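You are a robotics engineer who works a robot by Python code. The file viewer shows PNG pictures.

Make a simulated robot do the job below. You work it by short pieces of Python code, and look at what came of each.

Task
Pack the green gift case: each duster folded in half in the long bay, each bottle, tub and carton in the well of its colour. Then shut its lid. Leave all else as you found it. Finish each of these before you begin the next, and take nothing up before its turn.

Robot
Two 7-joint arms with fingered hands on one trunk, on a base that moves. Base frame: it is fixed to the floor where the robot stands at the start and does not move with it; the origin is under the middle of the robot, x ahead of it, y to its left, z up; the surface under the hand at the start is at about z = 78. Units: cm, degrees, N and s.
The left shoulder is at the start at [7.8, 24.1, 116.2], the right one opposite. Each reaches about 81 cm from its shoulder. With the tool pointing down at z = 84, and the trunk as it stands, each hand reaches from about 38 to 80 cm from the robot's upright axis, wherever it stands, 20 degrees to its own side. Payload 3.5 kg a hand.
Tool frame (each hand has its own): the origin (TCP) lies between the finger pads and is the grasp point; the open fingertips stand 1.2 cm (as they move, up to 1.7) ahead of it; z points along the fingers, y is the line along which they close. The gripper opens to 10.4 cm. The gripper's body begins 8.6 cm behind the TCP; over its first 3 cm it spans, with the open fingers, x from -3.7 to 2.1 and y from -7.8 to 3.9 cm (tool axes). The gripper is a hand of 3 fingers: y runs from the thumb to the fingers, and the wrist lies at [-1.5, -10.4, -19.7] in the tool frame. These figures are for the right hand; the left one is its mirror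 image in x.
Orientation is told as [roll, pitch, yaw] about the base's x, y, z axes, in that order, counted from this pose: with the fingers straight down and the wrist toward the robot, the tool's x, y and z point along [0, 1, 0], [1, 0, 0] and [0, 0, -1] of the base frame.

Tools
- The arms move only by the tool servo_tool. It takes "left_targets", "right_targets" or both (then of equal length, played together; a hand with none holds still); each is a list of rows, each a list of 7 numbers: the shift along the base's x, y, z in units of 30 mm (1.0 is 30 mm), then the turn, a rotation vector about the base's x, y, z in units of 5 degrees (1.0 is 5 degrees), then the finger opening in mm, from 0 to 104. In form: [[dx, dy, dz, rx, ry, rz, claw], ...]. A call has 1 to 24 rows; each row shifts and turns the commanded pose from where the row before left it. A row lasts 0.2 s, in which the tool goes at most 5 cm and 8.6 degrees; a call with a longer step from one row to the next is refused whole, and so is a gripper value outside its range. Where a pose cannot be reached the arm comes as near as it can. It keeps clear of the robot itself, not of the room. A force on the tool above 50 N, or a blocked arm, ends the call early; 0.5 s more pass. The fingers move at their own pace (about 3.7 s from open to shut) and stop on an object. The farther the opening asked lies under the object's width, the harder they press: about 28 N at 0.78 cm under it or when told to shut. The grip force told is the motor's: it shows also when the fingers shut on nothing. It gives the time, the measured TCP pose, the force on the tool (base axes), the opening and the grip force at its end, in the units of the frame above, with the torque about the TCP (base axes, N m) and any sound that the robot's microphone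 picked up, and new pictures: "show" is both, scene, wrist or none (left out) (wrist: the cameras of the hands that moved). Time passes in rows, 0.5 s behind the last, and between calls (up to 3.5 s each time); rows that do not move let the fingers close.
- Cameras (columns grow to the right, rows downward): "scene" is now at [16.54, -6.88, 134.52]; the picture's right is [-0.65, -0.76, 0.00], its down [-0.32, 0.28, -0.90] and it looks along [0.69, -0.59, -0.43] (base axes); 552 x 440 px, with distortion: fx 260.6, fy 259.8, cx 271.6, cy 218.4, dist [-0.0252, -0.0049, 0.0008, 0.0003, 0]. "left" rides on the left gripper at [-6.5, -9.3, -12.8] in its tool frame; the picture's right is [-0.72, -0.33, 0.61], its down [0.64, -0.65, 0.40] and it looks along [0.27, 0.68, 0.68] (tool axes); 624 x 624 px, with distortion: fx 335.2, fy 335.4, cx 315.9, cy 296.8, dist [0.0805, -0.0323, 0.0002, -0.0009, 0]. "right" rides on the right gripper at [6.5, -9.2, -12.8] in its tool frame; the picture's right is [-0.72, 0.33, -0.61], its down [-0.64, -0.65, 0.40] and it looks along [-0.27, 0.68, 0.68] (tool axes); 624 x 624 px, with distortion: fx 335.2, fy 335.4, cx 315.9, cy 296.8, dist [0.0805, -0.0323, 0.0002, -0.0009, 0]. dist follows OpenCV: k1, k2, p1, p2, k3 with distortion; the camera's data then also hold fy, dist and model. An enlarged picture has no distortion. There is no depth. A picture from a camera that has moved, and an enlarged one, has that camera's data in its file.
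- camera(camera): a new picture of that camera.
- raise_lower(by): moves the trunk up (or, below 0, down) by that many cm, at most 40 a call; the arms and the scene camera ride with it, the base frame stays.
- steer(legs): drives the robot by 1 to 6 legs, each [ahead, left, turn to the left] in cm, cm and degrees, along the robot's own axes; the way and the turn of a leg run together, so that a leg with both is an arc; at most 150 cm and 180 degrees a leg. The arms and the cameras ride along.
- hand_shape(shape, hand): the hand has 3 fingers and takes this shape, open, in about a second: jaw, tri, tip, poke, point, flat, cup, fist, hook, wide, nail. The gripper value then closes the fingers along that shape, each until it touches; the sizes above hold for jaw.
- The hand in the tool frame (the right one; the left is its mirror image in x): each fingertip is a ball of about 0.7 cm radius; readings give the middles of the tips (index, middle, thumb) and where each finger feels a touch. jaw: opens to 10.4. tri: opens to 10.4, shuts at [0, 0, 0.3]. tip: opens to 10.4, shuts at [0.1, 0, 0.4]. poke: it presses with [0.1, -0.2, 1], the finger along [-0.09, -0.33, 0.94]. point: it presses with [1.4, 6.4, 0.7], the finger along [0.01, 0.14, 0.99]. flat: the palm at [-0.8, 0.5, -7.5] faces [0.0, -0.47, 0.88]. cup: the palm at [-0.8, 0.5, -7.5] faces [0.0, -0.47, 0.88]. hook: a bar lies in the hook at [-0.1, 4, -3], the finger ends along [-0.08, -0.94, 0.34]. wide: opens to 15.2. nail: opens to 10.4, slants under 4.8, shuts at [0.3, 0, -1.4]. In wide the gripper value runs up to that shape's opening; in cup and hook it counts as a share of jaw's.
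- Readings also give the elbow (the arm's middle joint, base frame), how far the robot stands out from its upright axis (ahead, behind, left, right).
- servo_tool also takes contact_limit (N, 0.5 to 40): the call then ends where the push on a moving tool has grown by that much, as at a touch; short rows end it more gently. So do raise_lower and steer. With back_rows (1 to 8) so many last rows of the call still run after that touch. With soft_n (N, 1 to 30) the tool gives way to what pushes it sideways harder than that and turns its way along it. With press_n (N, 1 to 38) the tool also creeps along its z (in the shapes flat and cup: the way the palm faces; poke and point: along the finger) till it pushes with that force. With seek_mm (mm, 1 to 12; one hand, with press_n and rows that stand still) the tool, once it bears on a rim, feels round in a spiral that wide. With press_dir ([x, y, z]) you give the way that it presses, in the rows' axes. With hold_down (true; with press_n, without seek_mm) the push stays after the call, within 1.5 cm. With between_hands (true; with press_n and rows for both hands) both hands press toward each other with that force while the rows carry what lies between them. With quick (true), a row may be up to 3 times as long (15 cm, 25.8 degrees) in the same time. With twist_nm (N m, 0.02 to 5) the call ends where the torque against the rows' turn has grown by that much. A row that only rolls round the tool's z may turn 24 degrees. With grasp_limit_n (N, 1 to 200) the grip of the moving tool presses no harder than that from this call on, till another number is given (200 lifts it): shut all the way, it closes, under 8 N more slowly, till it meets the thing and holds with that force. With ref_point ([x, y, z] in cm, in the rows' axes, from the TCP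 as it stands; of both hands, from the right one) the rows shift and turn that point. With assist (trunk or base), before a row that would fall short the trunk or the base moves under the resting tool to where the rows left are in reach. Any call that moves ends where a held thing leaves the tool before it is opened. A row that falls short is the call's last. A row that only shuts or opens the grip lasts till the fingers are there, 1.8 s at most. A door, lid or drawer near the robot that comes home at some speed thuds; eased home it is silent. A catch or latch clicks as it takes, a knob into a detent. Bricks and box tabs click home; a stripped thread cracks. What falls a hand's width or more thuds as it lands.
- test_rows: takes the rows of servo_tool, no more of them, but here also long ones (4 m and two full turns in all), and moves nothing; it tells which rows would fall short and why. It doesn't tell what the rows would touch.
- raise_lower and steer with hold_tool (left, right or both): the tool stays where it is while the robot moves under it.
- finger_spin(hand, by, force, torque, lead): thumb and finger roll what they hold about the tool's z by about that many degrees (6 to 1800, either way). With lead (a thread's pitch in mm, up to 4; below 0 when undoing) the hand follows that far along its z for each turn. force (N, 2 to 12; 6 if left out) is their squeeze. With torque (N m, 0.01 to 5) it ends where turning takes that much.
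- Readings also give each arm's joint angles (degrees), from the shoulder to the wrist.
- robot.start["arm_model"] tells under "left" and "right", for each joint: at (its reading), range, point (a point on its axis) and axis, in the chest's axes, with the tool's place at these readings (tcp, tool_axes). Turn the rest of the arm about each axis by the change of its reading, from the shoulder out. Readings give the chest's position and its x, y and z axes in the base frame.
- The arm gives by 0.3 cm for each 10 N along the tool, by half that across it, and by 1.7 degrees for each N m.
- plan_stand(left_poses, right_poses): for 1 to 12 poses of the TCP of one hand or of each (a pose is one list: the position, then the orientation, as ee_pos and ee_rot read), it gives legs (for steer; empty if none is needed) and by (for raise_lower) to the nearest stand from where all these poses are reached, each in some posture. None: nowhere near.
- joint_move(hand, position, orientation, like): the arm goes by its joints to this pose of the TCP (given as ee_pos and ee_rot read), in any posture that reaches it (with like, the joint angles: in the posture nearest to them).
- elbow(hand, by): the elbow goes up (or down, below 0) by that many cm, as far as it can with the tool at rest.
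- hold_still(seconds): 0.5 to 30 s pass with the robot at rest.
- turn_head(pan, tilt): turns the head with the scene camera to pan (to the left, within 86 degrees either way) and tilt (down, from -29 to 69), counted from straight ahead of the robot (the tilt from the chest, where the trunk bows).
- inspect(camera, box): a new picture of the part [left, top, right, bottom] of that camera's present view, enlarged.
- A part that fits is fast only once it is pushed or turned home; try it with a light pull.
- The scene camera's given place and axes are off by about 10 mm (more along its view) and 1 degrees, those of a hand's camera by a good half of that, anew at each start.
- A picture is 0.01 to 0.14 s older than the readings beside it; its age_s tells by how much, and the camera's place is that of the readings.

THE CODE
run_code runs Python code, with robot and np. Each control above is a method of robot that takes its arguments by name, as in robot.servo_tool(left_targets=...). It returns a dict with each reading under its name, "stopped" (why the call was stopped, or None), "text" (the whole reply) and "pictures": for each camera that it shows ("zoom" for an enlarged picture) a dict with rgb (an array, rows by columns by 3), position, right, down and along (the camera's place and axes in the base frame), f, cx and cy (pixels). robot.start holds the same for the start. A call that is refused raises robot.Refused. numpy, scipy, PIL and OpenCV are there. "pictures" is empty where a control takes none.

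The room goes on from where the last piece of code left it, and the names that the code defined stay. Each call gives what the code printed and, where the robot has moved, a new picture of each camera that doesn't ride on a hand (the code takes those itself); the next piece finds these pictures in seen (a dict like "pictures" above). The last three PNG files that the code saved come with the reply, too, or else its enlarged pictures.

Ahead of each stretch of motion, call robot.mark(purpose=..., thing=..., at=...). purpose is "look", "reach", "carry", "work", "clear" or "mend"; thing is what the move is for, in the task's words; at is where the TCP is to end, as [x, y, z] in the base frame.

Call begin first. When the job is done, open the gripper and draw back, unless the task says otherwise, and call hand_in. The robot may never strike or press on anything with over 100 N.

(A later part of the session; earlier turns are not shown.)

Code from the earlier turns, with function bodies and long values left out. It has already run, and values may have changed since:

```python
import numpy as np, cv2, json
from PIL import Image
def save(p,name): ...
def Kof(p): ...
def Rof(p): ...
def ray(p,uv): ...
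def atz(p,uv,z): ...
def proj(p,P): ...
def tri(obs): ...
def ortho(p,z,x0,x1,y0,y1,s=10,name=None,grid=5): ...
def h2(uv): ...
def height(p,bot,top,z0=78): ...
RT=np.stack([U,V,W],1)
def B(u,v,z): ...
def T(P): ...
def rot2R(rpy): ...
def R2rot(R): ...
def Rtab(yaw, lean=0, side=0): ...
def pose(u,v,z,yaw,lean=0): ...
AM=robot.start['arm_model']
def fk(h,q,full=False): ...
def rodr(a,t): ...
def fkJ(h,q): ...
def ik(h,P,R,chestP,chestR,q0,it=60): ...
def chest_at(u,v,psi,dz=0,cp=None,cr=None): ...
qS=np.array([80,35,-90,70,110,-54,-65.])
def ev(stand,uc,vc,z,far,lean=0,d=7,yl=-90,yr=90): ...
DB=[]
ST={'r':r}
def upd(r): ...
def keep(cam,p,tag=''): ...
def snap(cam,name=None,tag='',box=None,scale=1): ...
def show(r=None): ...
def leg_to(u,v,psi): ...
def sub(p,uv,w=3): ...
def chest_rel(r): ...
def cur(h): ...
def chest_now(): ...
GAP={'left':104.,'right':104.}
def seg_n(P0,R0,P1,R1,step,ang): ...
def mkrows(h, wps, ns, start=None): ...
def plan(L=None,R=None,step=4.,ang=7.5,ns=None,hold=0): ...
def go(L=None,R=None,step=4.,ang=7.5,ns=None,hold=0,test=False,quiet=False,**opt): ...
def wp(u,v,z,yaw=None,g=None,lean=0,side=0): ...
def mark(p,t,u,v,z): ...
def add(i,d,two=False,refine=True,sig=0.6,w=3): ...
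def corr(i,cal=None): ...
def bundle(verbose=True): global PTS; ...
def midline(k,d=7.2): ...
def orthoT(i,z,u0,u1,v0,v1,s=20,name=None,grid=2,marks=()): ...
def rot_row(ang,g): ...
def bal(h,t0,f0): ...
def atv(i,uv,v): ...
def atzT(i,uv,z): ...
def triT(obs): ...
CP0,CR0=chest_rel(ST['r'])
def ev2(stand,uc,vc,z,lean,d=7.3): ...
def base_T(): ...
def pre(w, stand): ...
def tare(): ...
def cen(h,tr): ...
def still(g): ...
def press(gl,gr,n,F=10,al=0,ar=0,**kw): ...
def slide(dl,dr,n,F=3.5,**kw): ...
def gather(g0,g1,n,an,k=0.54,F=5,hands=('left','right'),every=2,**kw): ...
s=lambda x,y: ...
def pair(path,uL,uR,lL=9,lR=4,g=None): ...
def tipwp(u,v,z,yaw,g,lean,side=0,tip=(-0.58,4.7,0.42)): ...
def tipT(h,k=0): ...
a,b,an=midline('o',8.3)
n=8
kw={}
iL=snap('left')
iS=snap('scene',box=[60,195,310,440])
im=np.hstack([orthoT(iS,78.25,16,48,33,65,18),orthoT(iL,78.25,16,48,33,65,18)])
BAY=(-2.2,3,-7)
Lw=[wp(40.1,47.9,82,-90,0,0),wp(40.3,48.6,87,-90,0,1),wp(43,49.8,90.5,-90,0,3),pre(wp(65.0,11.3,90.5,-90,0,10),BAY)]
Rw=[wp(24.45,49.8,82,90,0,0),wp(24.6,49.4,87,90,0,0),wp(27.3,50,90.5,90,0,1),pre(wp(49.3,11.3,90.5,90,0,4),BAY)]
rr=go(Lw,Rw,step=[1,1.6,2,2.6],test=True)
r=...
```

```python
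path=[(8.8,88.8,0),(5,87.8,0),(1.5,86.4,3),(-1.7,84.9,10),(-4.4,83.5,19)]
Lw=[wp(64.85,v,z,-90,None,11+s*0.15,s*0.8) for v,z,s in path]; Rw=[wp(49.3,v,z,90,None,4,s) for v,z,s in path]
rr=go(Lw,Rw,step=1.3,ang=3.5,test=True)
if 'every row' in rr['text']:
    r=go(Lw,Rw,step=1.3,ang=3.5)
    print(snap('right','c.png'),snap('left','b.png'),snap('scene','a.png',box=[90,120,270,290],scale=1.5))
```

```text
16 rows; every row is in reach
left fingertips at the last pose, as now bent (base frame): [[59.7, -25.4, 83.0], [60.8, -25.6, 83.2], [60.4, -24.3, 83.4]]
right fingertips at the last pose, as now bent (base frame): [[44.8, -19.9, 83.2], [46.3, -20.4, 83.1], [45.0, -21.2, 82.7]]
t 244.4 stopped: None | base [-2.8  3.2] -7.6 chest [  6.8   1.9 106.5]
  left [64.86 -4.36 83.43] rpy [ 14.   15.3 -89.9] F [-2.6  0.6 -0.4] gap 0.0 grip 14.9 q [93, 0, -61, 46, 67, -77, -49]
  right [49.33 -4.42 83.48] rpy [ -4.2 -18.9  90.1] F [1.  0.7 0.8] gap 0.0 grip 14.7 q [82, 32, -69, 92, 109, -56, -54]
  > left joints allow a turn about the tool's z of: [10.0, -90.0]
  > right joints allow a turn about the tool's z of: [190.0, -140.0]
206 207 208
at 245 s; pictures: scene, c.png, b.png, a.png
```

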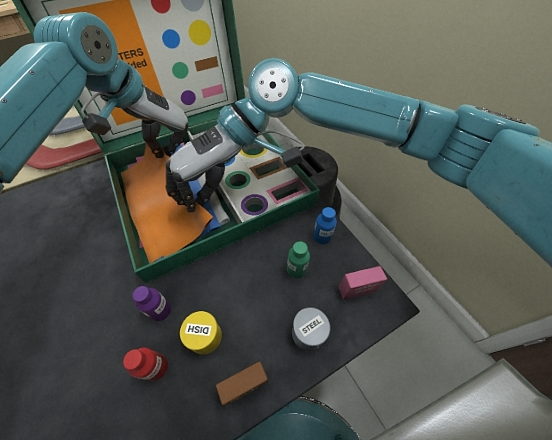

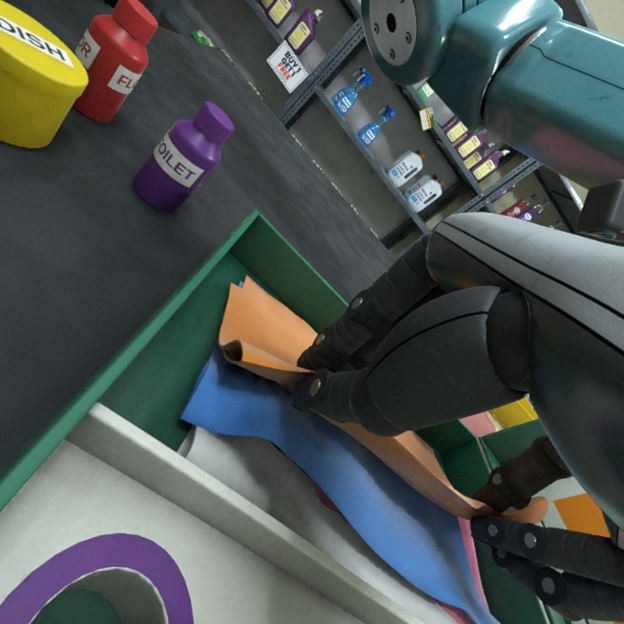

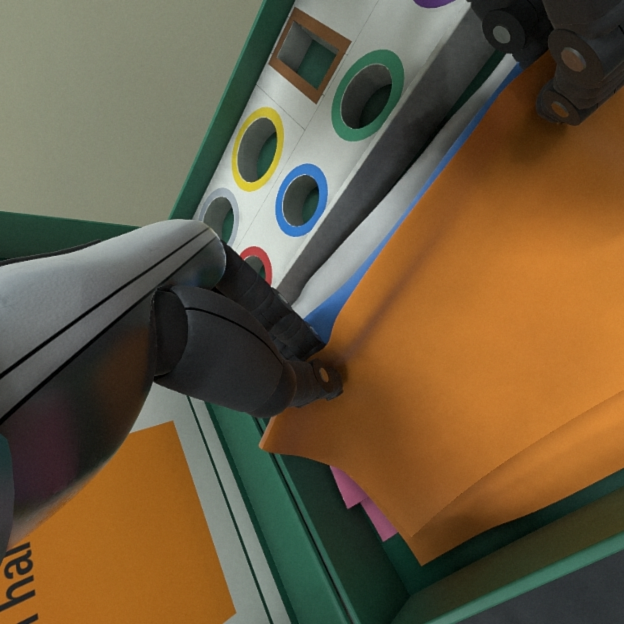

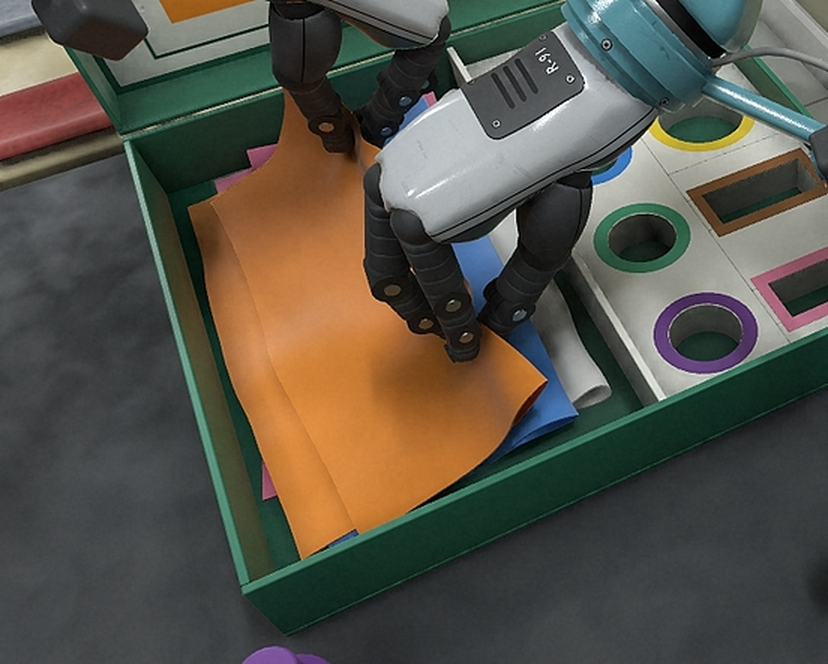

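```python
show()
print(GAP)
a=snap('scene','s.png');b=snap('left','l.png');c=snap('right','r.png')
print(a,b,c)
```

```text
t 244.4 stopped: None | base [-2.8  3.2] -7.6 chest [  6.8   1.9 106.5]
  left [64.86 -4.36 83.43] rpy [ 14.   15.3 -89.9] F [-2.6  0.6 -0.4] gap 0.0 grip 14.9 q [93, 0, -61, 46, 67, -77, -49]
  right [49.33 -4.42 83.48] rpy [ -4.2 -18.9  90.1] F [1.  0.7 0.8] gap 0.0 grip 14.7 q [82, 32, -69, 92, 109, -56, -54]
  > left joints allow a turn about the tool's z of: [10.0, -90.0]
  > right joints allow a turn about the tool's z of: [190.0, -140.0]
{'left': 0, 'right': 0}
209 210 211
at 245 s; pictures: s.png, l.png, r.png
```

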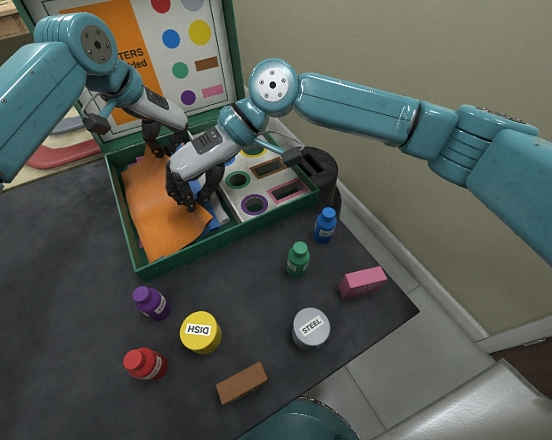

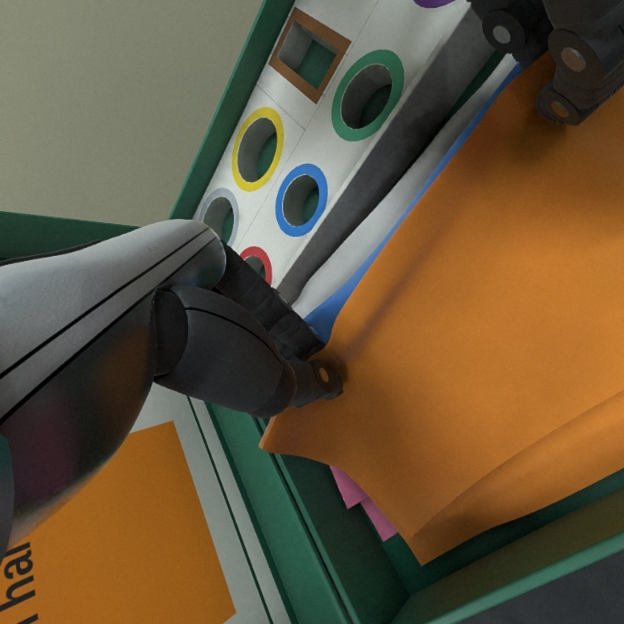

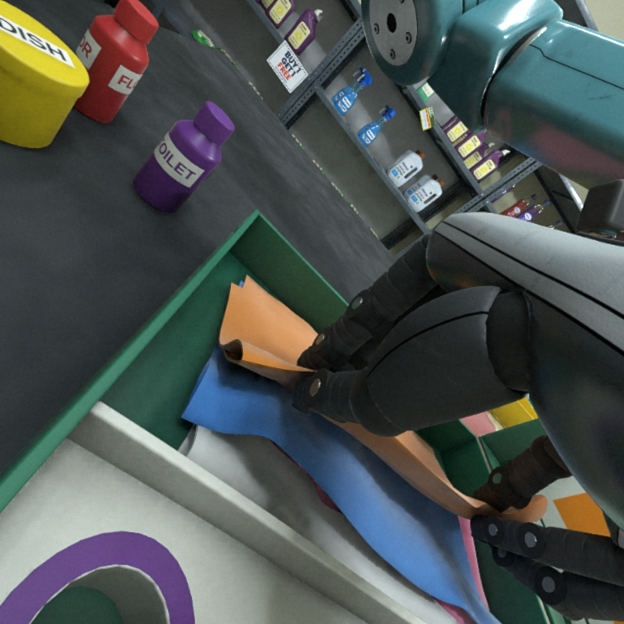

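```python
mark('clear','orange duster',57,-7.5,87)
L=[wp(64.86,-5.0,83.4,-90,0,14,15),wp(64.86,-5.1,83.4,-90,20,14,15),wp(64.86,-5.2,83.4,-90,20,14,15),wp(64.86,-8.0,84.0,-90,20,14,15),wp(64.0,-8.6,87.5,-90,20,14,15)]
R=[wp(49.33,-5.0,83.45,90,0,4,19),wp(49.33,-5.1,83.45,90,20,4,19),wp(49.33,-5.2,83.45,90,20,4,19),wp(49.33,-8.0,84.0,90,20,4,19),wp(49.0,-8.6,87.5,90,20,4,19)]
r=go(L,R,ns=[1,2,2,4,2],show='both')
a=snap('left','l.png');b=snap('right','r.png');c=snap('scene','s.png',box=[80,100,340,300])
```

```text
t 248.0 stopped: None | base [-2.8  3.2] -7.6 chest [  6.8   1.9 106.6]
  left [63.96 -8.66 87.52] rpy [ 13.7  14.8 -90. ] F [-1.2  0.1 -0.7] gap 2.15 grip 0.1 q [104, -6, -76, 36, 85, -73, -48]
  right [48.99 -8.63 87.53] rpy [ -3.8 -19.1  90. ] F [-0.1  0.7  0.4] gap 2.11 grip 0.0 q [85, 38, -67, 94, 115, -60, -55]
  > left joints allow a turn about the tool's z of: [0.0, -90.0]
  > right joints allow a turn about the tool's z of: [180.0, -110.0]
at 248 s; pictures: scene, l.png, r.png, s.png
```

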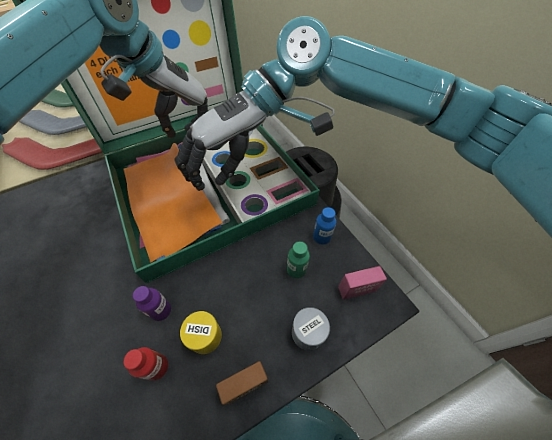

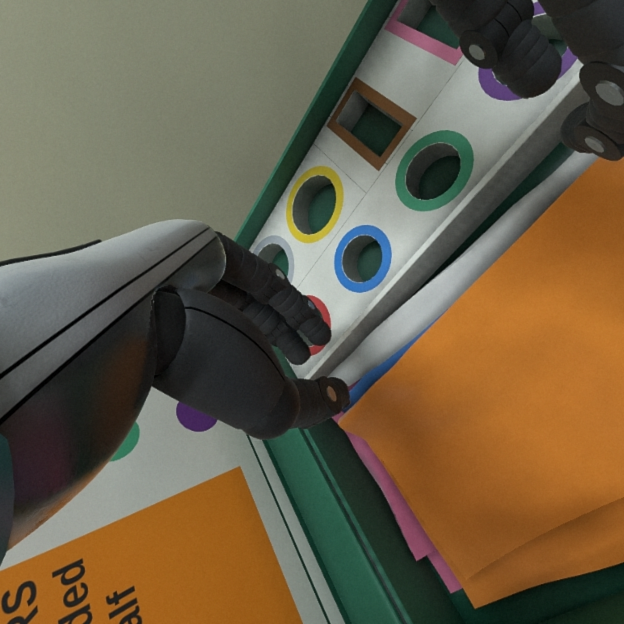

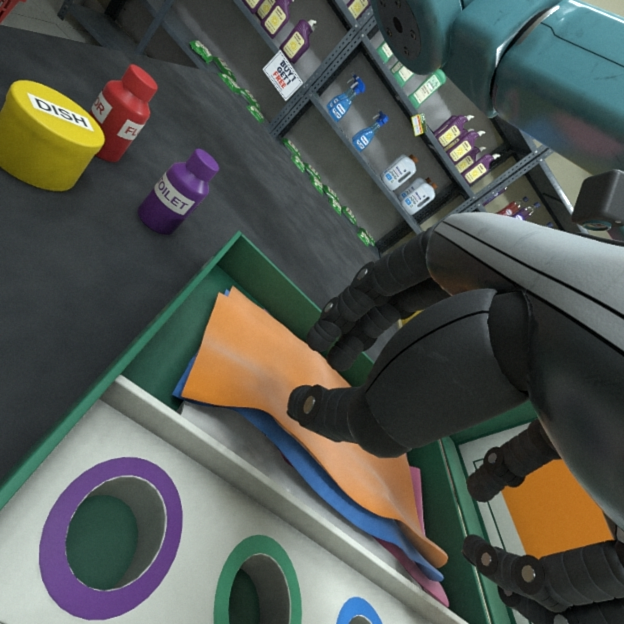

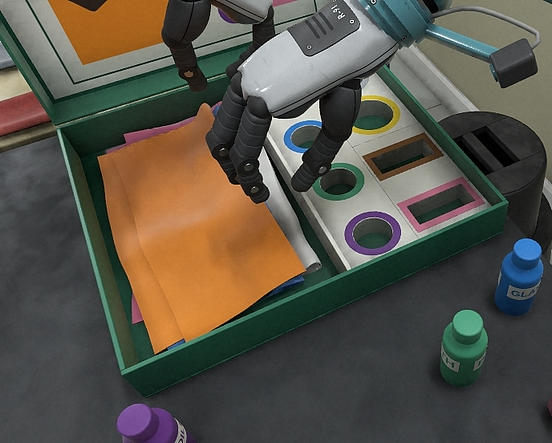

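```python
iL,iR=a,b
print(triT([(iL,(341,424)),(iR,(444,557))]))
iS=snap('scene')
i1=snap('scene','z1.png',box=[200,120,350,240])
i2=snap('left','z2.png',box=[230,0,540,310])
i3=snap('right','z3.png',box=[0,40,260,300])
print(iL,iR,iS,i1,i2,i3)
```

```text
(array([69.57, -7.19, 81.46]), array([0.05, 0.05]))
212 213 215 216 217 218
at 248 s; pictures: z1.png, z2.png, z3.png
```

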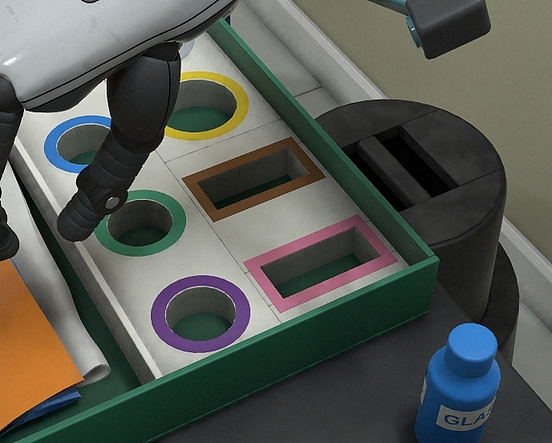

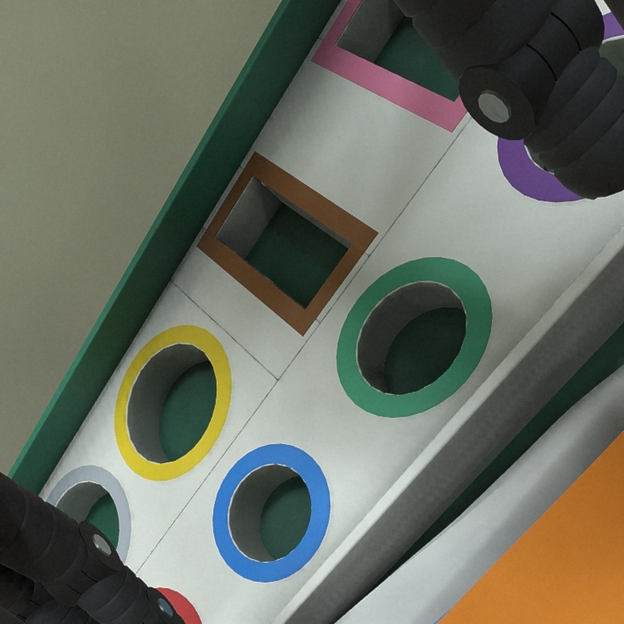

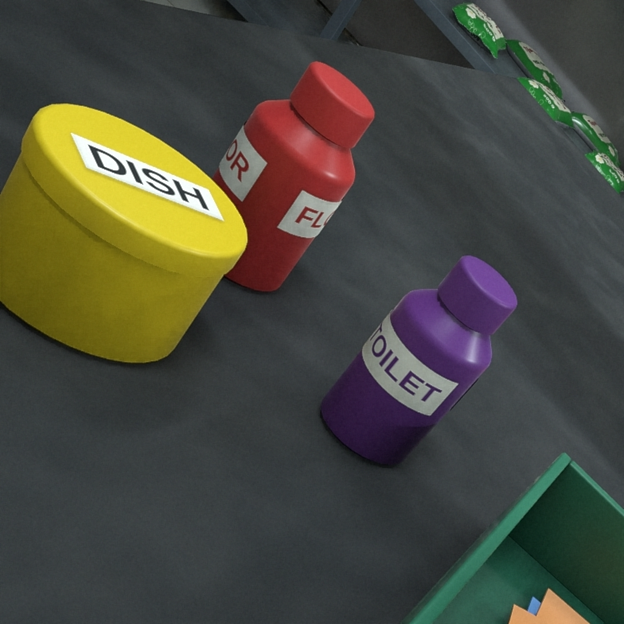

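```python
ims=[orthoT(i,80.85,41,73,-27,-9,s=24,grid=1) for i in (iL,i2,i1,iR)]
Image.fromarray(np.hstack(ims)).save('o.png')
i4=snap('scene','z4.png',box=[110,270,290,414])
i5=snap('scene','z5.png',box=[250,195,400,360])
print(i4,i5)
```

```text
219 220
at 248 s; pictures: o.png, z4.png, z5.png
```

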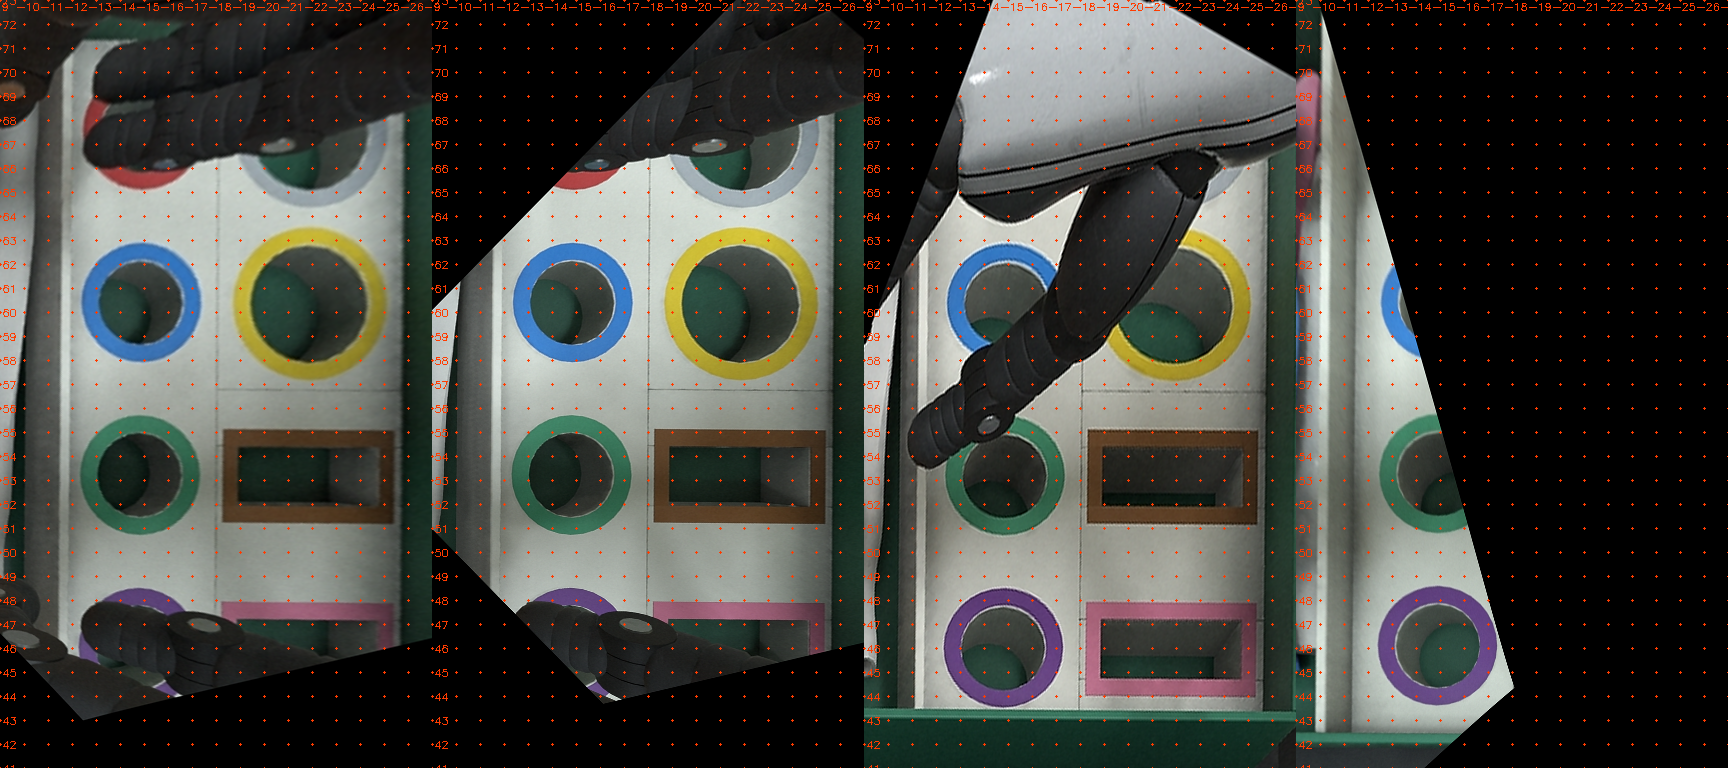

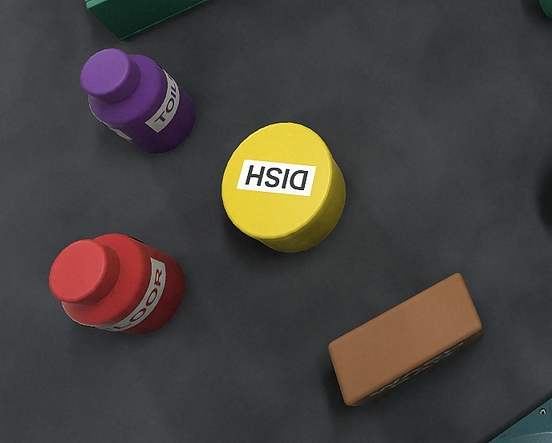

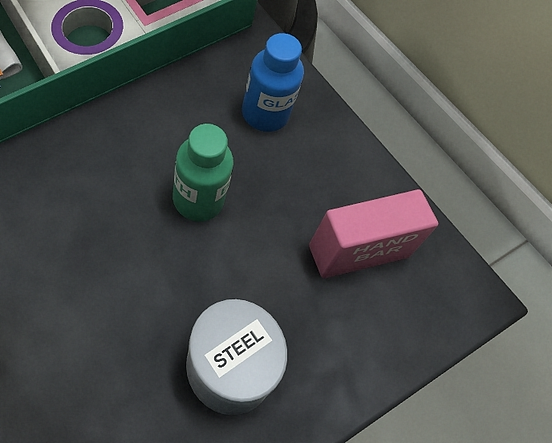

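```python
from scipy.optimize import least_squares
from scipy.spatial import ConvexHull
HUE=dict(red=(0,9),purple=(136,12),green=(76,10),blue=(106,9),yellow=(27,8),pink=(167,8),brown=(12,6))
def cmask(rgb,col,smin=80,vmin=25):
    h=cv2.cvtColor(cv2.GaussianBlur(np.ascontiguousarray(rgb),(0,0),0.8),cv2.COLOR_RGB2HSV).astype(int)
    h0,dh=HUE[col]; d=np.abs((h[...,0]-h0+90)%180-90)
    return ((d<=dh)&(h[...,1]>smin)&(h[...,2]>vmin)).astype(np.uint8)
def pT(i,Pt): return proj(corr(i),np.atleast_2d(Pt)@RT.T)
def blob_pts(i,col,Pt,smin=80,close=0):
    m=cmask(DB[i]['p']['rgb'],col,smin)
    if close: m=cv2.morphologyEx(m,cv2.MORPH_CLOSE,np.ones((close,close),np.uint8))
    n,lab,st,ce=cv2.connectedComponentsWithStats(m); c=pT(i,Pt)[0]
    ok=[k for k in range(1,n) if st[k,4]>60]
    k=min(ok,key=lambda k:np.min(np.linalg.norm(np.argwhere(lab==k)[:,::-1]-c,axis=1))-0.002*st[k,4])
    cs,_=cv2.findContours(cv2.resize((lab==k).astype(np.uint8),None,fx=3,fy=3,interpolation=cv2.INTER_NEAREST),cv2.RETR_EXTERNAL,cv2.CHAIN_APPROX_NONE)
    p=(max(cs,key=len)[:,0].astype(float)-1)/3; H,W=m.shape
    p=p[(p[:,0]>1)&(p[:,1]>1)&(p[:,0]<W-2)&(p[:,1]<H-2)]
    return p[::6]
TH=np.linspace(0,2*np.pi,48,endpoint=False)
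def ring(c,r,z,ax=None):
    return np.c_[c[0]+r*np.cos(TH),c[1]+r*np.sin(TH),np.full(48,z)]
def sdist(poly,pts):
    # signed distance to convex hull of poly (neg inside)
    h=ConvexHull(poly); V=poly[h.vertices]; A=V; Bv=np.roll(V,-1,0); d=Bv-A
    t=np.clip(((pts[:,None]-A)*d).sum(2)/(d*d).sum(1),0,1); D=np.linalg.norm(pts[:,None]-A-t[...,None]*d,axis=2).min(1)
    ins=(pts@h.equations[:,:2].T+h.equations[:,2]).max(1)<0
    return np.where(ins,-D,D)
Z0=78.05
def bottle_parts(c,s,z0=Z0):
    r,h1,rn,h2_,rc,h3,H=s
    return [np.vstack([ring(c,r-.1,z0),ring(c,r,z0+.1),ring(c,r,z0+h1),ring(c,rn,z0+h2_)]),np.vstack([ring(c,rc,z0+h3),ring(c,rc,z0+H-.08),ring(c,rc-.08,z0+H)])]
def res_parts(i,parts,pts): return np.min([sdist(pT(i,P),pts) for P in parts],0)
def draw_parts(i,parts,im=None,pts=None):
    im=np.ascontiguousarray(DB[i]['p']['rgb']).copy() if im is None else im
    for P in parts:
        uv=pT(i,P); V=uv[ConvexHull(uv).vertices]; cv2.polylines(im,[np.round(V*16).astype(np.int32)],True,(255,255,255),1,cv2.LINE_AA,4)
    if pts is not None:
        for p in pts: im[int(round(p[1])),int(round(p[0]))]=(0,255,255)
    return im
C0=dict(purple=(36.5,6),red=(30,8.7),green=(31,-16),blue=(34,-23))
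OB=[('purple',i3),('purple',i4),('red',i3),('red',i4),('green',i5),('blue',i5)]
PTS={(c,i):blob_pts(i,c,[*C0[c],82],close=5) for c,i in OB}
cols=list(C0)
def f(x):
    return np.concatenate([res_parts(i,bottle_parts(x[2*cols.index(c):2*cols.index(c)+2],x[8:]),PTS[c,i]) for c,i in OB])
x0=np.r_[np.ravel([C0[c] for c in cols]),1.6,4.3,0.9,5.1,1.05,5.3,6.5]
s=least_squares(f,x0,loss='soft_l1',f_scale=3,diff_step=1e-4); s=least_squares(f,s.x,loss='cauchy',f_scale=1,diff_step=1e-4)
print(np.round(s.x,2),np.median(np.abs(s.fun)))
BS=s.x[8:]; CB={c:s.x[2*k:2*k+2] for k,c in enumerate(cols)}
ims={}
for c,i in OB: ims[i]=draw_parts(i,bottle_parts(CB[c],BS),ims.get(i),PTS[c,i])
for k,i in enumerate(ims): Image.fromarray(ims[i]).resize((int(ims[i].shape[1]*1.5),int(ims[i].shape[0]*1.5))).save(f'f{k}.png')
```

```text
[ 36.88   6.07  29.72   8.74  32.41 -15.28  35.44 -22.66   1.56   5.32
   0.32   6.75   1.05   2.65   7.48] 1.0672403067051754
at 248 s; pictures: f0.png, f1.png, f2.png
```

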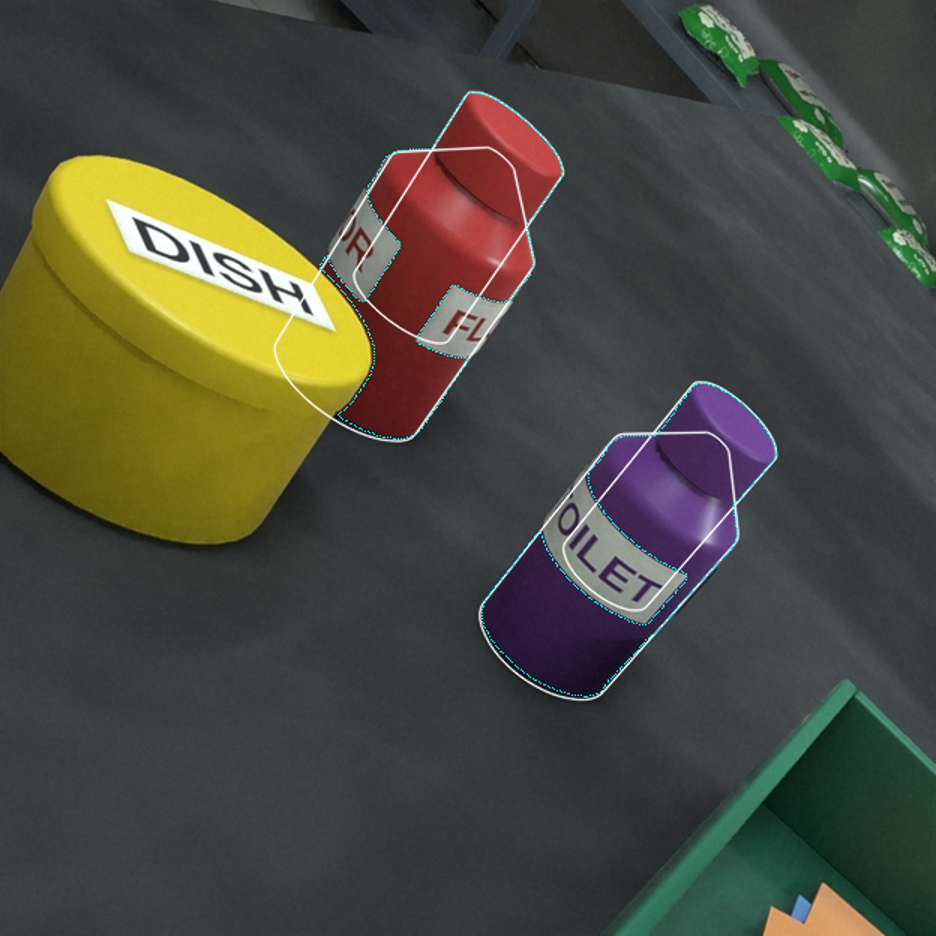

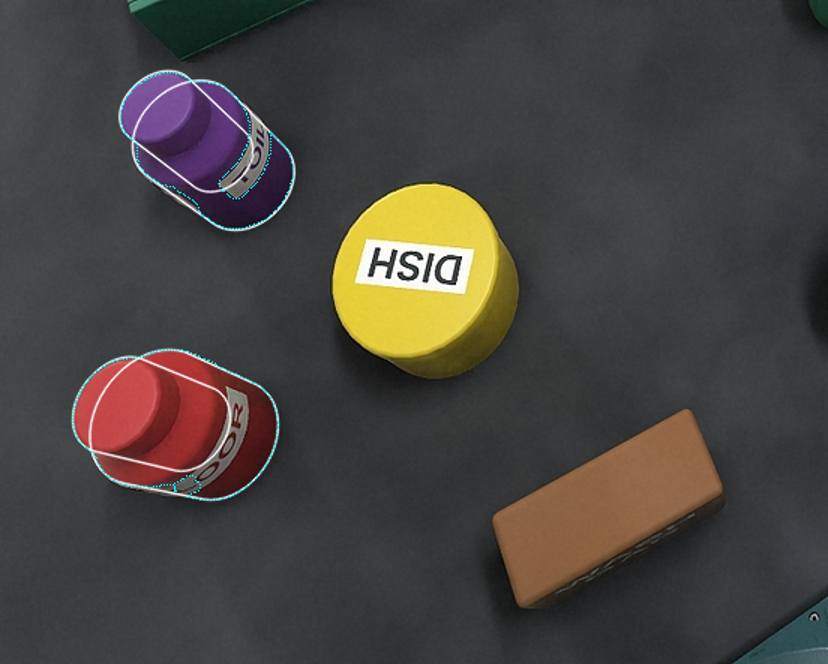

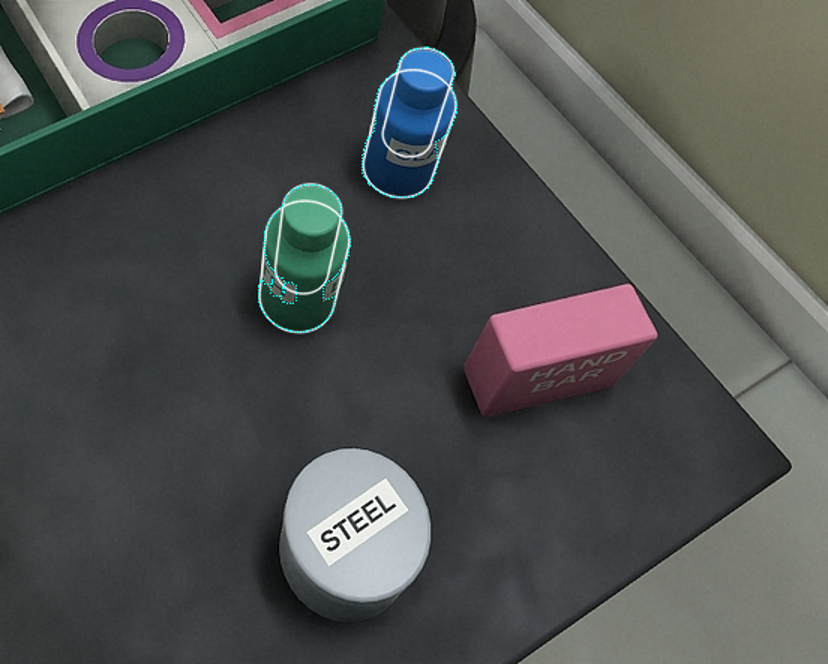

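```python
BS=np.array([1.57,5.32,0.85,6.1,1.05,6.25,7.48])
def tub_parts(c,s,z0=Z0):
    r,rl,h1,H=s
    return [np.vstack([ring(c,r-.1,z0),ring(c,r,z0+.1),ring(c,r,z0+h1)]),np.vstack([ring(c,rl,z0+h1),ring(c,rl,z0+H-.1),ring(c,rl-.1,z0+H)])]
def box_parts(c,s,z0=Z0):
    a,b,H=s; t=np.radians(c[2]); R=np.array([[np.cos(t),-np.sin(t)],[np.sin(t),np.cos(t)]])
    q=np.array([[i*b/2,j*a/2] for i in(-1,1) for j in(-1,1)])@R.T+np.array(c[:2])
    return [np.vstack([np.c_[q,np.full(4,z0)],np.c_[q,np.full(4,z0+H)]])]
PTS['yellow',i3]=blob_pts(i3,'yellow',[29.5,1,81]);PTS['yellow',i4]=blob_pts(i4,'yellow',[29.5,1,81])
f=lambda x:np.concatenate([res_parts(i,tub_parts(x[:2],[x[2],x[3],x[4]-.8,x[4]]),PTS['yellow',i]) for i in(i3,i4)])
s=least_squares(f,[29.5,1,2.2,2.3,4.],loss='soft_l1',f_scale=2,diff_step=1e-4); print('yellow',np.round(s.x,2),np.median(abs(s.fun)))
CB['yellow']=s.x[:2]; TS=np.array([s.x[2],s.x[3],s.x[4]-.8,s.x[4]])
def grey_pts(i,Pt,thr=78):
    g=cv2.GaussianBlur(DB[i]['p']['rgb'],(0,0),1).min(2); m=(g>thr).astype(np.uint8); m=cv2.morphologyEx(m,cv2.MORPH_CLOSE,np.ones((7,7),np.uint8))
    n,lab=cv2.connectedComponents(m); c=pT(i,Pt)[0].astype(int); cs,_=cv2.findContours((lab==lab[c[1],c[0]]).astype(np.uint8),cv2.RETR_EXTERNAL,cv2.CHAIN_APPROX_NONE)
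    return max(cs,key=len)[::2,0].astype(float)
PTS['grey',i5]=grey_pts(i5,[22.5,-12,82])
s=least_squares(lambda x:res_parts(i5,tub_parts(x,TS),PTS['grey',i5]),[22.5,-12],loss='cauchy',f_scale=2,diff_step=1e-4); print('grey',s.x,np.median(abs(s.fun))); CB['grey']=s.x
PTS['brown',i4]=blob_pts(i4,'brown',[22,-1,81],smin=60,close=7); PTS['pink',i5]=blob_pts(i5,'pink',[24,-22,81],smin=50,close=7)
f=lambda x:np.r_[res_parts(i4,box_parts(x[:3],x[6:]),PTS['brown',i4]),res_parts(i5,box_parts(x[3:6],x[6:]),PTS['pink',i5])]
s=least_squares(f,[22,-1,1,25,-21,-20,5.5,2.2,4.],loss='soft_l1',f_scale=2,diff_step=1e-4); print('cartons',np.round(s.x,2),np.median(abs(s.fun)))
CB['brown']=s.x[:3]; CB['pink']=s.x[3:6]; KS=s.x[6:]
im=draw_parts(i4,tub_parts(CB['yellow'],TS)+box_parts(CB['brown'],KS),None,PTS['brown',i4]); im2=draw_parts(i5,tub_parts(CB['grey'],TS)+box_parts(CB['pink'],KS),None,PTS['grey',i5])
Image.fromarray(np.hstack([im,im2])).resize((1656,664)).save('f0.png')
Image.fromarray(draw_parts(i3,tub_parts(CB['yellow'],TS))).save('f1.png')
# wells
W0=dict(red=(67.6,-15.0),blue=(60.45,-14.9),green=(53.3,-14.8),purple=(46.1,-14.8),yellow=(60.3,-21.9),brown=(53.2,-21.8),pink=(46.0,-21.8))
def fit_ring(i,col,c0,ro,zt=80.85,S=40):
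    im=orthoT(i,zt,c0[0]-4,c0[0]+4,c0[1]-4,c0[1]+4,s=S,grid=0); m=cmask(im,col,70,50)
    cs,_=cv2.findContours(m,cv2.RETR_LIST,cv2.CHAIN_APPROX_NONE)
    if not cs: return None
    p=np.vstack([c[:,0] for c in cs]).astype(float); q=np.c_[c0[0]+4-p[:,1]/S,c0[1]+4-p[:,0]/S]
    q=q[np.abs(np.linalg.norm(q-c0,axis=1)-ro)<0.35]
    if len(q)<100: return None
    s=least_squares(lambda x:np.linalg.norm(q-x[:2],axis=1)-x[2],[*c0,ro],loss='cauchy',f_scale=0.03)
    return np.round(s.x,2),len(q)
for col in('red','blue','green','purple','yellow'):
    for i in(iL,i2,i1,iR): print(col,DB[i]['cam'],fit_ring(i,col,np.array(W0[col]),3.15 if col=='yellow' else 2.48))
```

```text
yellow [30.04  1.58  2.3   2.41  4.48] 0.8182167257147656
grey [ 23.26061263 -11.30110176] 1.0211927670120184
cartons [ 22.11  -0.78  -2.9   24.83 -21.68 -16.54   5.59   2.03   5.16] 0.617885857065782
red left (array([ 67.6 , -14.92,   2.45]), 290)
red left (array([ 67.51, -14.92,   2.38]), 141)
red scene None
red right None
blue left (array([ 60.42, -14.87,   2.49]), 565)
blue left (array([ 60.42, -14.85,   2.48]), 564)
blue scene (array([ 60.38, -14.93,   2.48]), 349)
blue right (array([ 60.44, -14.97,   2.44]), 194)
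green left (array([ 53.22, -14.81,   2.46]), 558)
green left (array([ 53.23, -14.79,   2.47]), 561)
green scene (array([ 53.2 , -14.85,   2.45]), 458)
green right (array([ 53.28, -14.92,   2.44]), 351)
purple left (array([ 46.05, -14.75,   2.42]), 259)
purple left (array([ 46.09, -14.75,   2.41]), 200)
purple scene (array([ 46.03, -14.79,   2.45]), 560)
purple right (array([ 46.12, -14.88,   2.44]), 555)
yellow left (array([ 60.36, -21.9 ,   3.2 ]), 726)
yellow left (array([ 60.36, -21.86,   3.19]), 724)
yellow scene (array([ 60.34, -21.9 ,   3.21]), 497)
yellow right None
at 248 s; pictures: f0.png, f1.png
```

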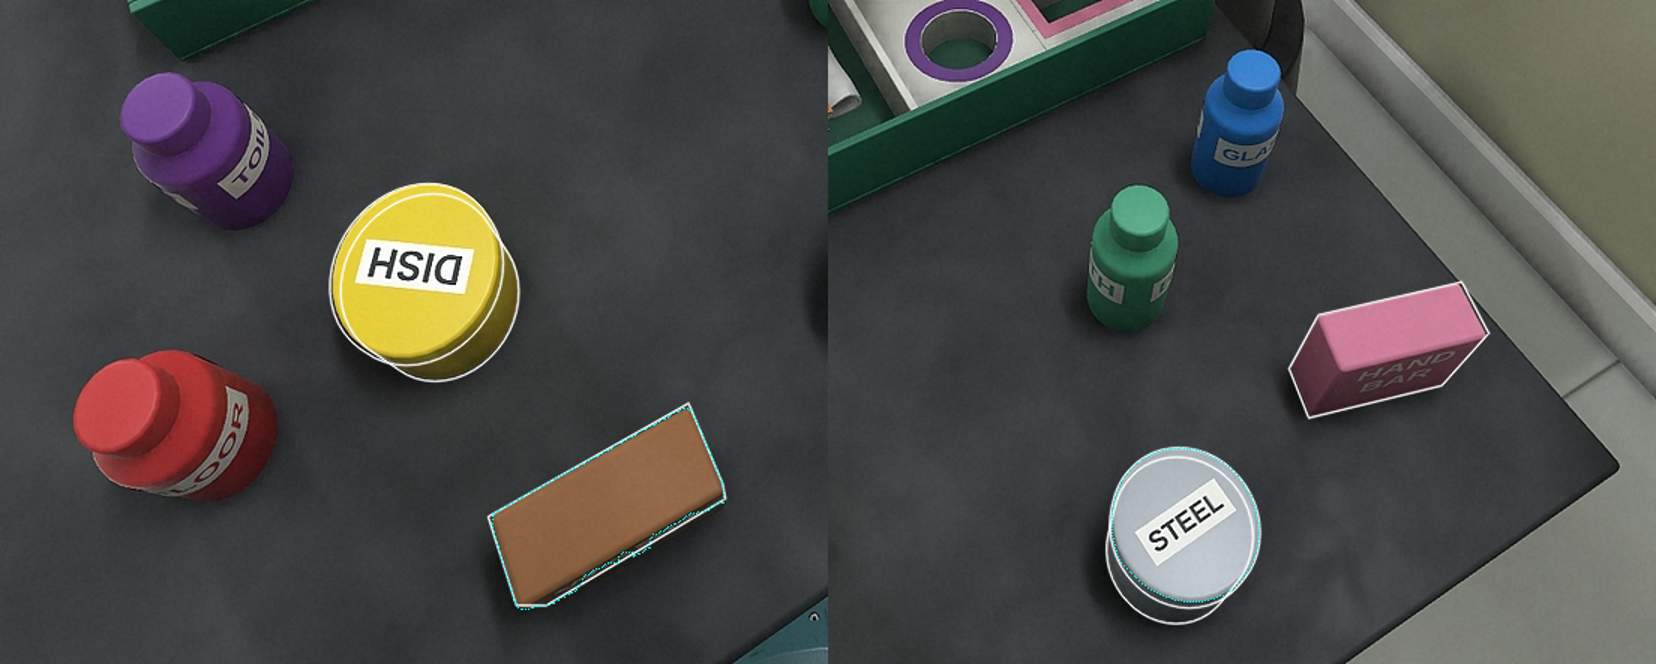

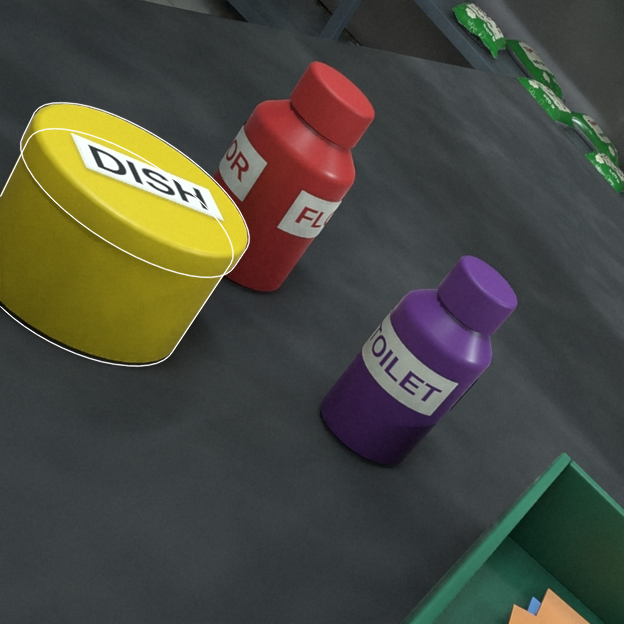

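```python
WL=dict(red=(67.6,-14.96),blue=(60.42,-14.9),green=(53.24,-14.85),purple=(46.07,-14.8),yellow=(60.35,-21.9),grey=(67.53,-21.95),brown=(53.18,-21.85),pink=(46.0,-21.8))
print(qS,CP0,CR0)
rng=np.random.default_rng(0)
def ikall(h,P,R,cp,cr,n=14):
    rg=np.array(AM[h]['range']); out=[]
    seeds=[ST['r'][h+'_joint angles'],qS]+[rng.uniform(rg[:,0]*.7,rg[:,1]*.7) for _ in range(n)]
    for q0 in seeds:
        q,e,pts=ik(h,P,R,cp,cr,q0,it=50)
        if e<0.1: out.append((q,min((q-rg[:,0]).min(),(rg[:,1]-q).min()),pts))
    return out
cp,cr=chest_now()
ZG=dict(purple=84.6,red=84.6,green=84.6,blue=84.6,yellow=82,grey=82,brown=82.5,pink=82.5)
import time; t0=time.time()
for h in('right','left'):
    q0=ST['r'][h+'_joint angles']
    for c in ZG:
        for nm,p in(('pick',CB[c][:2]),('well',WL[c])):
            s=''
            for yaw in range(-135,181,15):
                best=9
                for qq in (q0,qS):
                    q,e,pts=ik(h,B(*p,ZG[c]),Rtab(yaw),cp,cr,qq,it=40)
                    s+=('N' if q[5]>0 else 'F') if e<0.1 else '.'
                s+=' '
            print(h[0],c.ljust(7),nm,s)
print(' '*14,' '.join(str(y//15).rjust(2) for y in range(-135,181,15)),time.time()-t0)
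```

```text
[ 80.  35. -90.  70. 110. -54. -65.] [  9.69949416  -0.14803067 106.52      ] [[ 0.96361457  0.00599925  0.26709599]
 [-0.00575654  1.00001389 -0.00154724]
 [-0.2671      0.          0.9637    ]]
r purple  pick .. .. .. .. .. FF FF FF FF FF FF FF FF FF FF FF FF FF FF FF FF FF 
r purple  well FF .. .. FF FF FF FF FF FF FF FF FF FF FF FF FF FF FF FF FF FF FF 
r red     pick .. .. .. .. .. .. .. .. FF FF FF FF FF FF FF FF FF FF FF FF FF FF 
r red     well .. .. .. .. .. FF FF FF FF FF FF FF FF FF .. .. .. .. .. .. .. .. 
r green   pick FF FF FF FF F. .. .. .. .. .. .. .. .. .. FF FF FF FF FF FF FF FF 
r green   well .. .. .. FF FF FF FF FF FF FF FF FF FF FF FF FF FF FF FF FF .. .. 
r blue    pick FF FF .. .. FF FF .. .. .. .. .. .. FF FF FF FF FF FF FF FF FF FF 
r blue    well .. .. .. FF FF FF FF FF FF FF FF FF FF FF FF FF .. .. .. .. .. .. 
r yellow  pick FF FF FF .. .. .. FF FF FF FF FF .. .. FF FF FF FF FF FF FF FF FF 
r yellow  well .. .. .. FF FF FF FF FF FF FF FF FF FF FF FF FF .. .. .. .. .. .. 
r grey    pick FF FF FF .. .. .. .. .. .. .. .. .. .. .. .. .. .. FF FF FF FF FF 
r grey    well .. .. .. .. .. FF FF FF FF FF FF FF FF .. .. .. .. .. .. .. .. .. 
r brown   pick FF FF FF .. .. .. .. .. .. .. .. .. .. .. .. .. .. FF FF FF FF FF 
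r brown   well .. .. .. FF FF FF FF FF FF FF FF FF FF FF FF FF FF FF FF FF .. .. 
r pink    pick FF FF .. .. .. .. .. .. .. .. .. .. .. .. .. .. FF FF FF FF FF FF 
r pink    well .. .. .. FF FF FF FF FF FF FF FF FF FF FF FF FF FF FF FF FF FF FF 
l purple  pick FF FF FF FF FF .. .. .. .. .. FF FF FF F. FF FF FF FF FF FF FF FF 
l purple  well FF FF FF FF FF FF FF FF FF FF FF FF .. .. .. .. .. .. .. .. .. .. 
l red     pick FF FF .. .. .. .. .. .. .. .. .. .. .. .. .. FF FF FF FF FF FF FF 
l red     well .. .. .. .. .. .. .. FF .. .. .. .. .. .. .. .. .. .. .. .. .. .. 
l green   pick FF FF FF FF FF FF FF FF FF FF .. .. .. .. .. .. .. .. .. .. .. FF 
l green   well .. FF FF FF FF FF FF FF FF FF FF FF .. .. .. .. .. .. .. .. .. .. 
l blue    pick FF FF FF FF FF FF FF FF .. .. .. .. .. .. .. .. .. .. .. .. .. .. 
l blue    well .. .. .. FF FF FF FF FF FF FF FF .. .. .. .. .. .. .. .. .. .. .. 
l yellow  pick FF FF FF .. .. .. .. .. .. .. FF .. .. .. .. FF FF FF FF FF FF FF 
l yellow  well .. .. .. .. .. .. FF .. .. .. .. .. .. .. .. .. .. .. .. .. .. .. 
l grey    pick FF FF FF FF FF FF FF FF .. .. .. .. .. .. .. .. .. .. .. FF FF FF 
l grey    well .. .. .. .. .. .. .. .. .. .. .. .. .. .. .. .. .. .. .. .. .. .. 
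l brown   pick FF FF .. .. .. .. .. .. .. FF .. .. .. .. .. FF FF FF FF FF FF FF 
l brown   well .. .. .. FF FF FF FF FF FF .. .. .. .. .. .. .. .. .. .. .. .. .. 
l pink    pick FF FF FF FF FF FF .. .. .. .. .. .. .. .. .. .. .. .. .. .. .. .. 
l pink    well .. FF FF FF FF FF FF FF FF .. .. .. .. .. .. .. .. .. .. .. .. .. 
               -9 -8 -7 -6 -5 -4 -3 -2 -1  0  1  2  3  4  5  6  7  8  9 10 11 12 15.721351385116577
at 248 s; pictures: none, as the robot has not moved
```

```python
def gp(c,z,yaw,g=None,off=(-0.22,0.08),lean=0,side=0):
    R=Rtab(yaw,lean,side); return (B(c[0],c[1],z)-R@np.array([off[0],off[1],0.]),R,g)
def longtest(R=None,L=None):
    n=len(R or L); return go(L,R,ns=[1]*n,test=True)
Rr=[gp((42,-1),92,78,40),gp(CB['red'],88.5,60,40),gp(CB['red'],85.15,60,40),gp(CB['red'],94,60,40),gp((50,-8),93,50,40),gp(WL['red'],89,40,40),gp(WL['red'],85.7,40,40),gp(WL['red'],90,40,40),
    gp(CB['blue'],90,75,40),gp(CB['blue'],85.15,75,40),gp(CB['blue'],92,75,40),gp(WL['blue'],89,60,40),gp(WL['blue'],85.7,60,40),gp(WL['blue'],90,60,40),
    gp(CB['green'],90,90,40),gp(CB['green'],85.15,90,40),gp(CB['green'],92,90,40),gp(WL['green'],85.7,75,40),gp(WL['green'],90,75,40),gp(CB['purple'],90,70,40),gp(CB['purple'],85.15,70,40),gp(CB['purple'],92,70,40),gp(WL['purple'],85.7,70,40)]
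Lr=[wp(57,8,95,-88,30,8,8),wp(44,30,97,-80,30)]
Lr+= [Lr[-1]]*(len(Rr)-2)
longtest(Rr,Lr)
cp,cr=chest_now(); q=ST['r']['right_joint angles']
for w in Rr:
    q,e,pts=ik('right',w[0],w[1],cp,cr,q); print(np.round(T(w[0]),1),np.round(q).astype(int),round(e,2),'elbow',np.round(T(pts[3])),'wrist',np.round(T(pts[5])))
```

```text
23 rows; right hand would fall short: row 2, 3, 4 (row 2: the arm would meet the robot's body; short by 2.7 cm and 3.0 degrees; another posture of the arm reaches the last pose; with assist the robot looks for a place from which the rows are in reach)
left fingertips at the last pose, as now bent (base frame): [[50.5, 12.4, 96.6], [52.2, 12.2, 96.6], [51.6, 15.8, 96.7]]
right fingertips at the last pose, as now bent (base frame): [[39.1, -27.2, 85.3], [40.4, -28.2, 85.3], [37.4, -30.3, 85.4]]
[41.8 -1.  92. ] [106  28 -79 111  95 -63  -2] 0.01 elbow [ 32. -37. 107.] wrist [ 41. -12. 112.]
[29.5  8.8 88.5] [109   8 -88 131  63 -70  62] 0.0 elbow [ 35. -27. 108.] wrist [ 26.  -1. 108.]
[29.5  8.8 85.2] [106   7 -93 131  56 -69  63] 0.0 elbow [ 35. -27. 106.] wrist [ 26.  -1. 105.]
[29.5  8.8 94. ] [116   8 -80 129  74 -72  60] 0.0 elbow [ 35. -27. 112.] wrist [ 26.  -1. 114.]
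[49.8 -7.9 93. ] [109  35 -81 106  86 -63  16] 0.0 elbow [ 30. -40. 108.] wrist [ 44. -17. 113.]
[ 67.4 -14.8  89. ] [104  17 -80  51  93 -61 -16] 0.01 elbow [ 34. -32. 106.] wrist [ 60. -23. 109.]
[ 67.4 -14.8  85.7] [101  17 -81  51  92 -58 -17] 0.01 elbow [ 34. -32. 104.] wrist [ 60. -23. 105.]
[ 67.4 -14.8  90. ] [105  17 -80  51  93 -62 -16] 0.03 elbow [ 34. -32. 106.] wrist [ 60. -23. 110.]
[ 35.2 -22.7  90. ] [ 97  73 -73 128 112 -66 -30] 0.01 elbow [ 13. -51. 105.] wrist [ 34. -33. 110.]
[ 35.2 -22.7  85.2] [ 92  74 -77 128 106 -60 -33] 0.01 elbow [ 13. -52. 104.] wrist [ 34. -33. 105.]
[ 35.2 -22.7  92. ] [100  72 -71 127 114 -69 -29] 0.02 elbow [ 14. -51. 106.] wrist [ 34. -33. 112.]
[ 60.2 -14.9  89. ] [101  28 -77  70 100 -66 -29] 0.01 elbow [ 32. -37. 105.] wrist [ 56. -25. 109.]
[ 60.2 -14.9  85.7] [ 98  28 -78  70  99 -63 -30] 0.0 elbow [ 32. -38. 103.] wrist [ 56. -25. 105.]
[ 60.2 -14.9  90. ] [102  28 -77  70 100 -67 -29] 0.01 elbow [ 32. -37. 105.] wrist [ 56. -25. 110.]
[ 32.2 -15.4  90. ] [ 97  61 -72 133 111 -67 -28] 0.0 elbow [ 19. -49. 104.] wrist [ 34. -26. 110.]
[ 32.2 -15.4  85.2] [ 91  61 -76 133 103 -63 -30] 0.01 elbow [ 19. -49. 102.] wrist [ 34. -26. 105.]
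[ 32.2 -15.4  92. ] [ 99  60 -70 132 114 -69 -26] 0.02 elbow [ 20. -49. 105.] wrist [ 34. -26. 112.]
[ 53.  -14.9  85.7] [ 96  37 -76  86 103 -67 -38] 0.0 elbow [ 29. -41. 102.] wrist [ 52. -25. 105.]
[ 53.  -14.9  90. ] [100  36 -75  86 106 -71 -36] 0.01 elbow [ 29. -41. 104.] wrist [ 52. -25. 110.]
[36.6  6.1 90. ] [107  17 -84 120  78 -62  29] 0.0 elbow [ 34. -32. 107.] wrist [ 34.  -4. 110.]
[36.6  6.1 85.2] [102  17 -89 120  70 -58  30] 0.01 elbow [ 34. -32. 104.] wrist [ 34.  -4. 105.]
[36.6  6.1 92. ] [109  17 -82 119  81 -63  28] 0.0 elbow [ 34. -32. 109.] wrist [ 34.  -4. 112.]
[ 45.8 -14.8  85.7] [ 99  49 -83 110  98 -58 -20] 0.01 elbow [ 25. -46. 104.] wrist [ 44. -25. 105.]
at 248 s; pictures: scene
```

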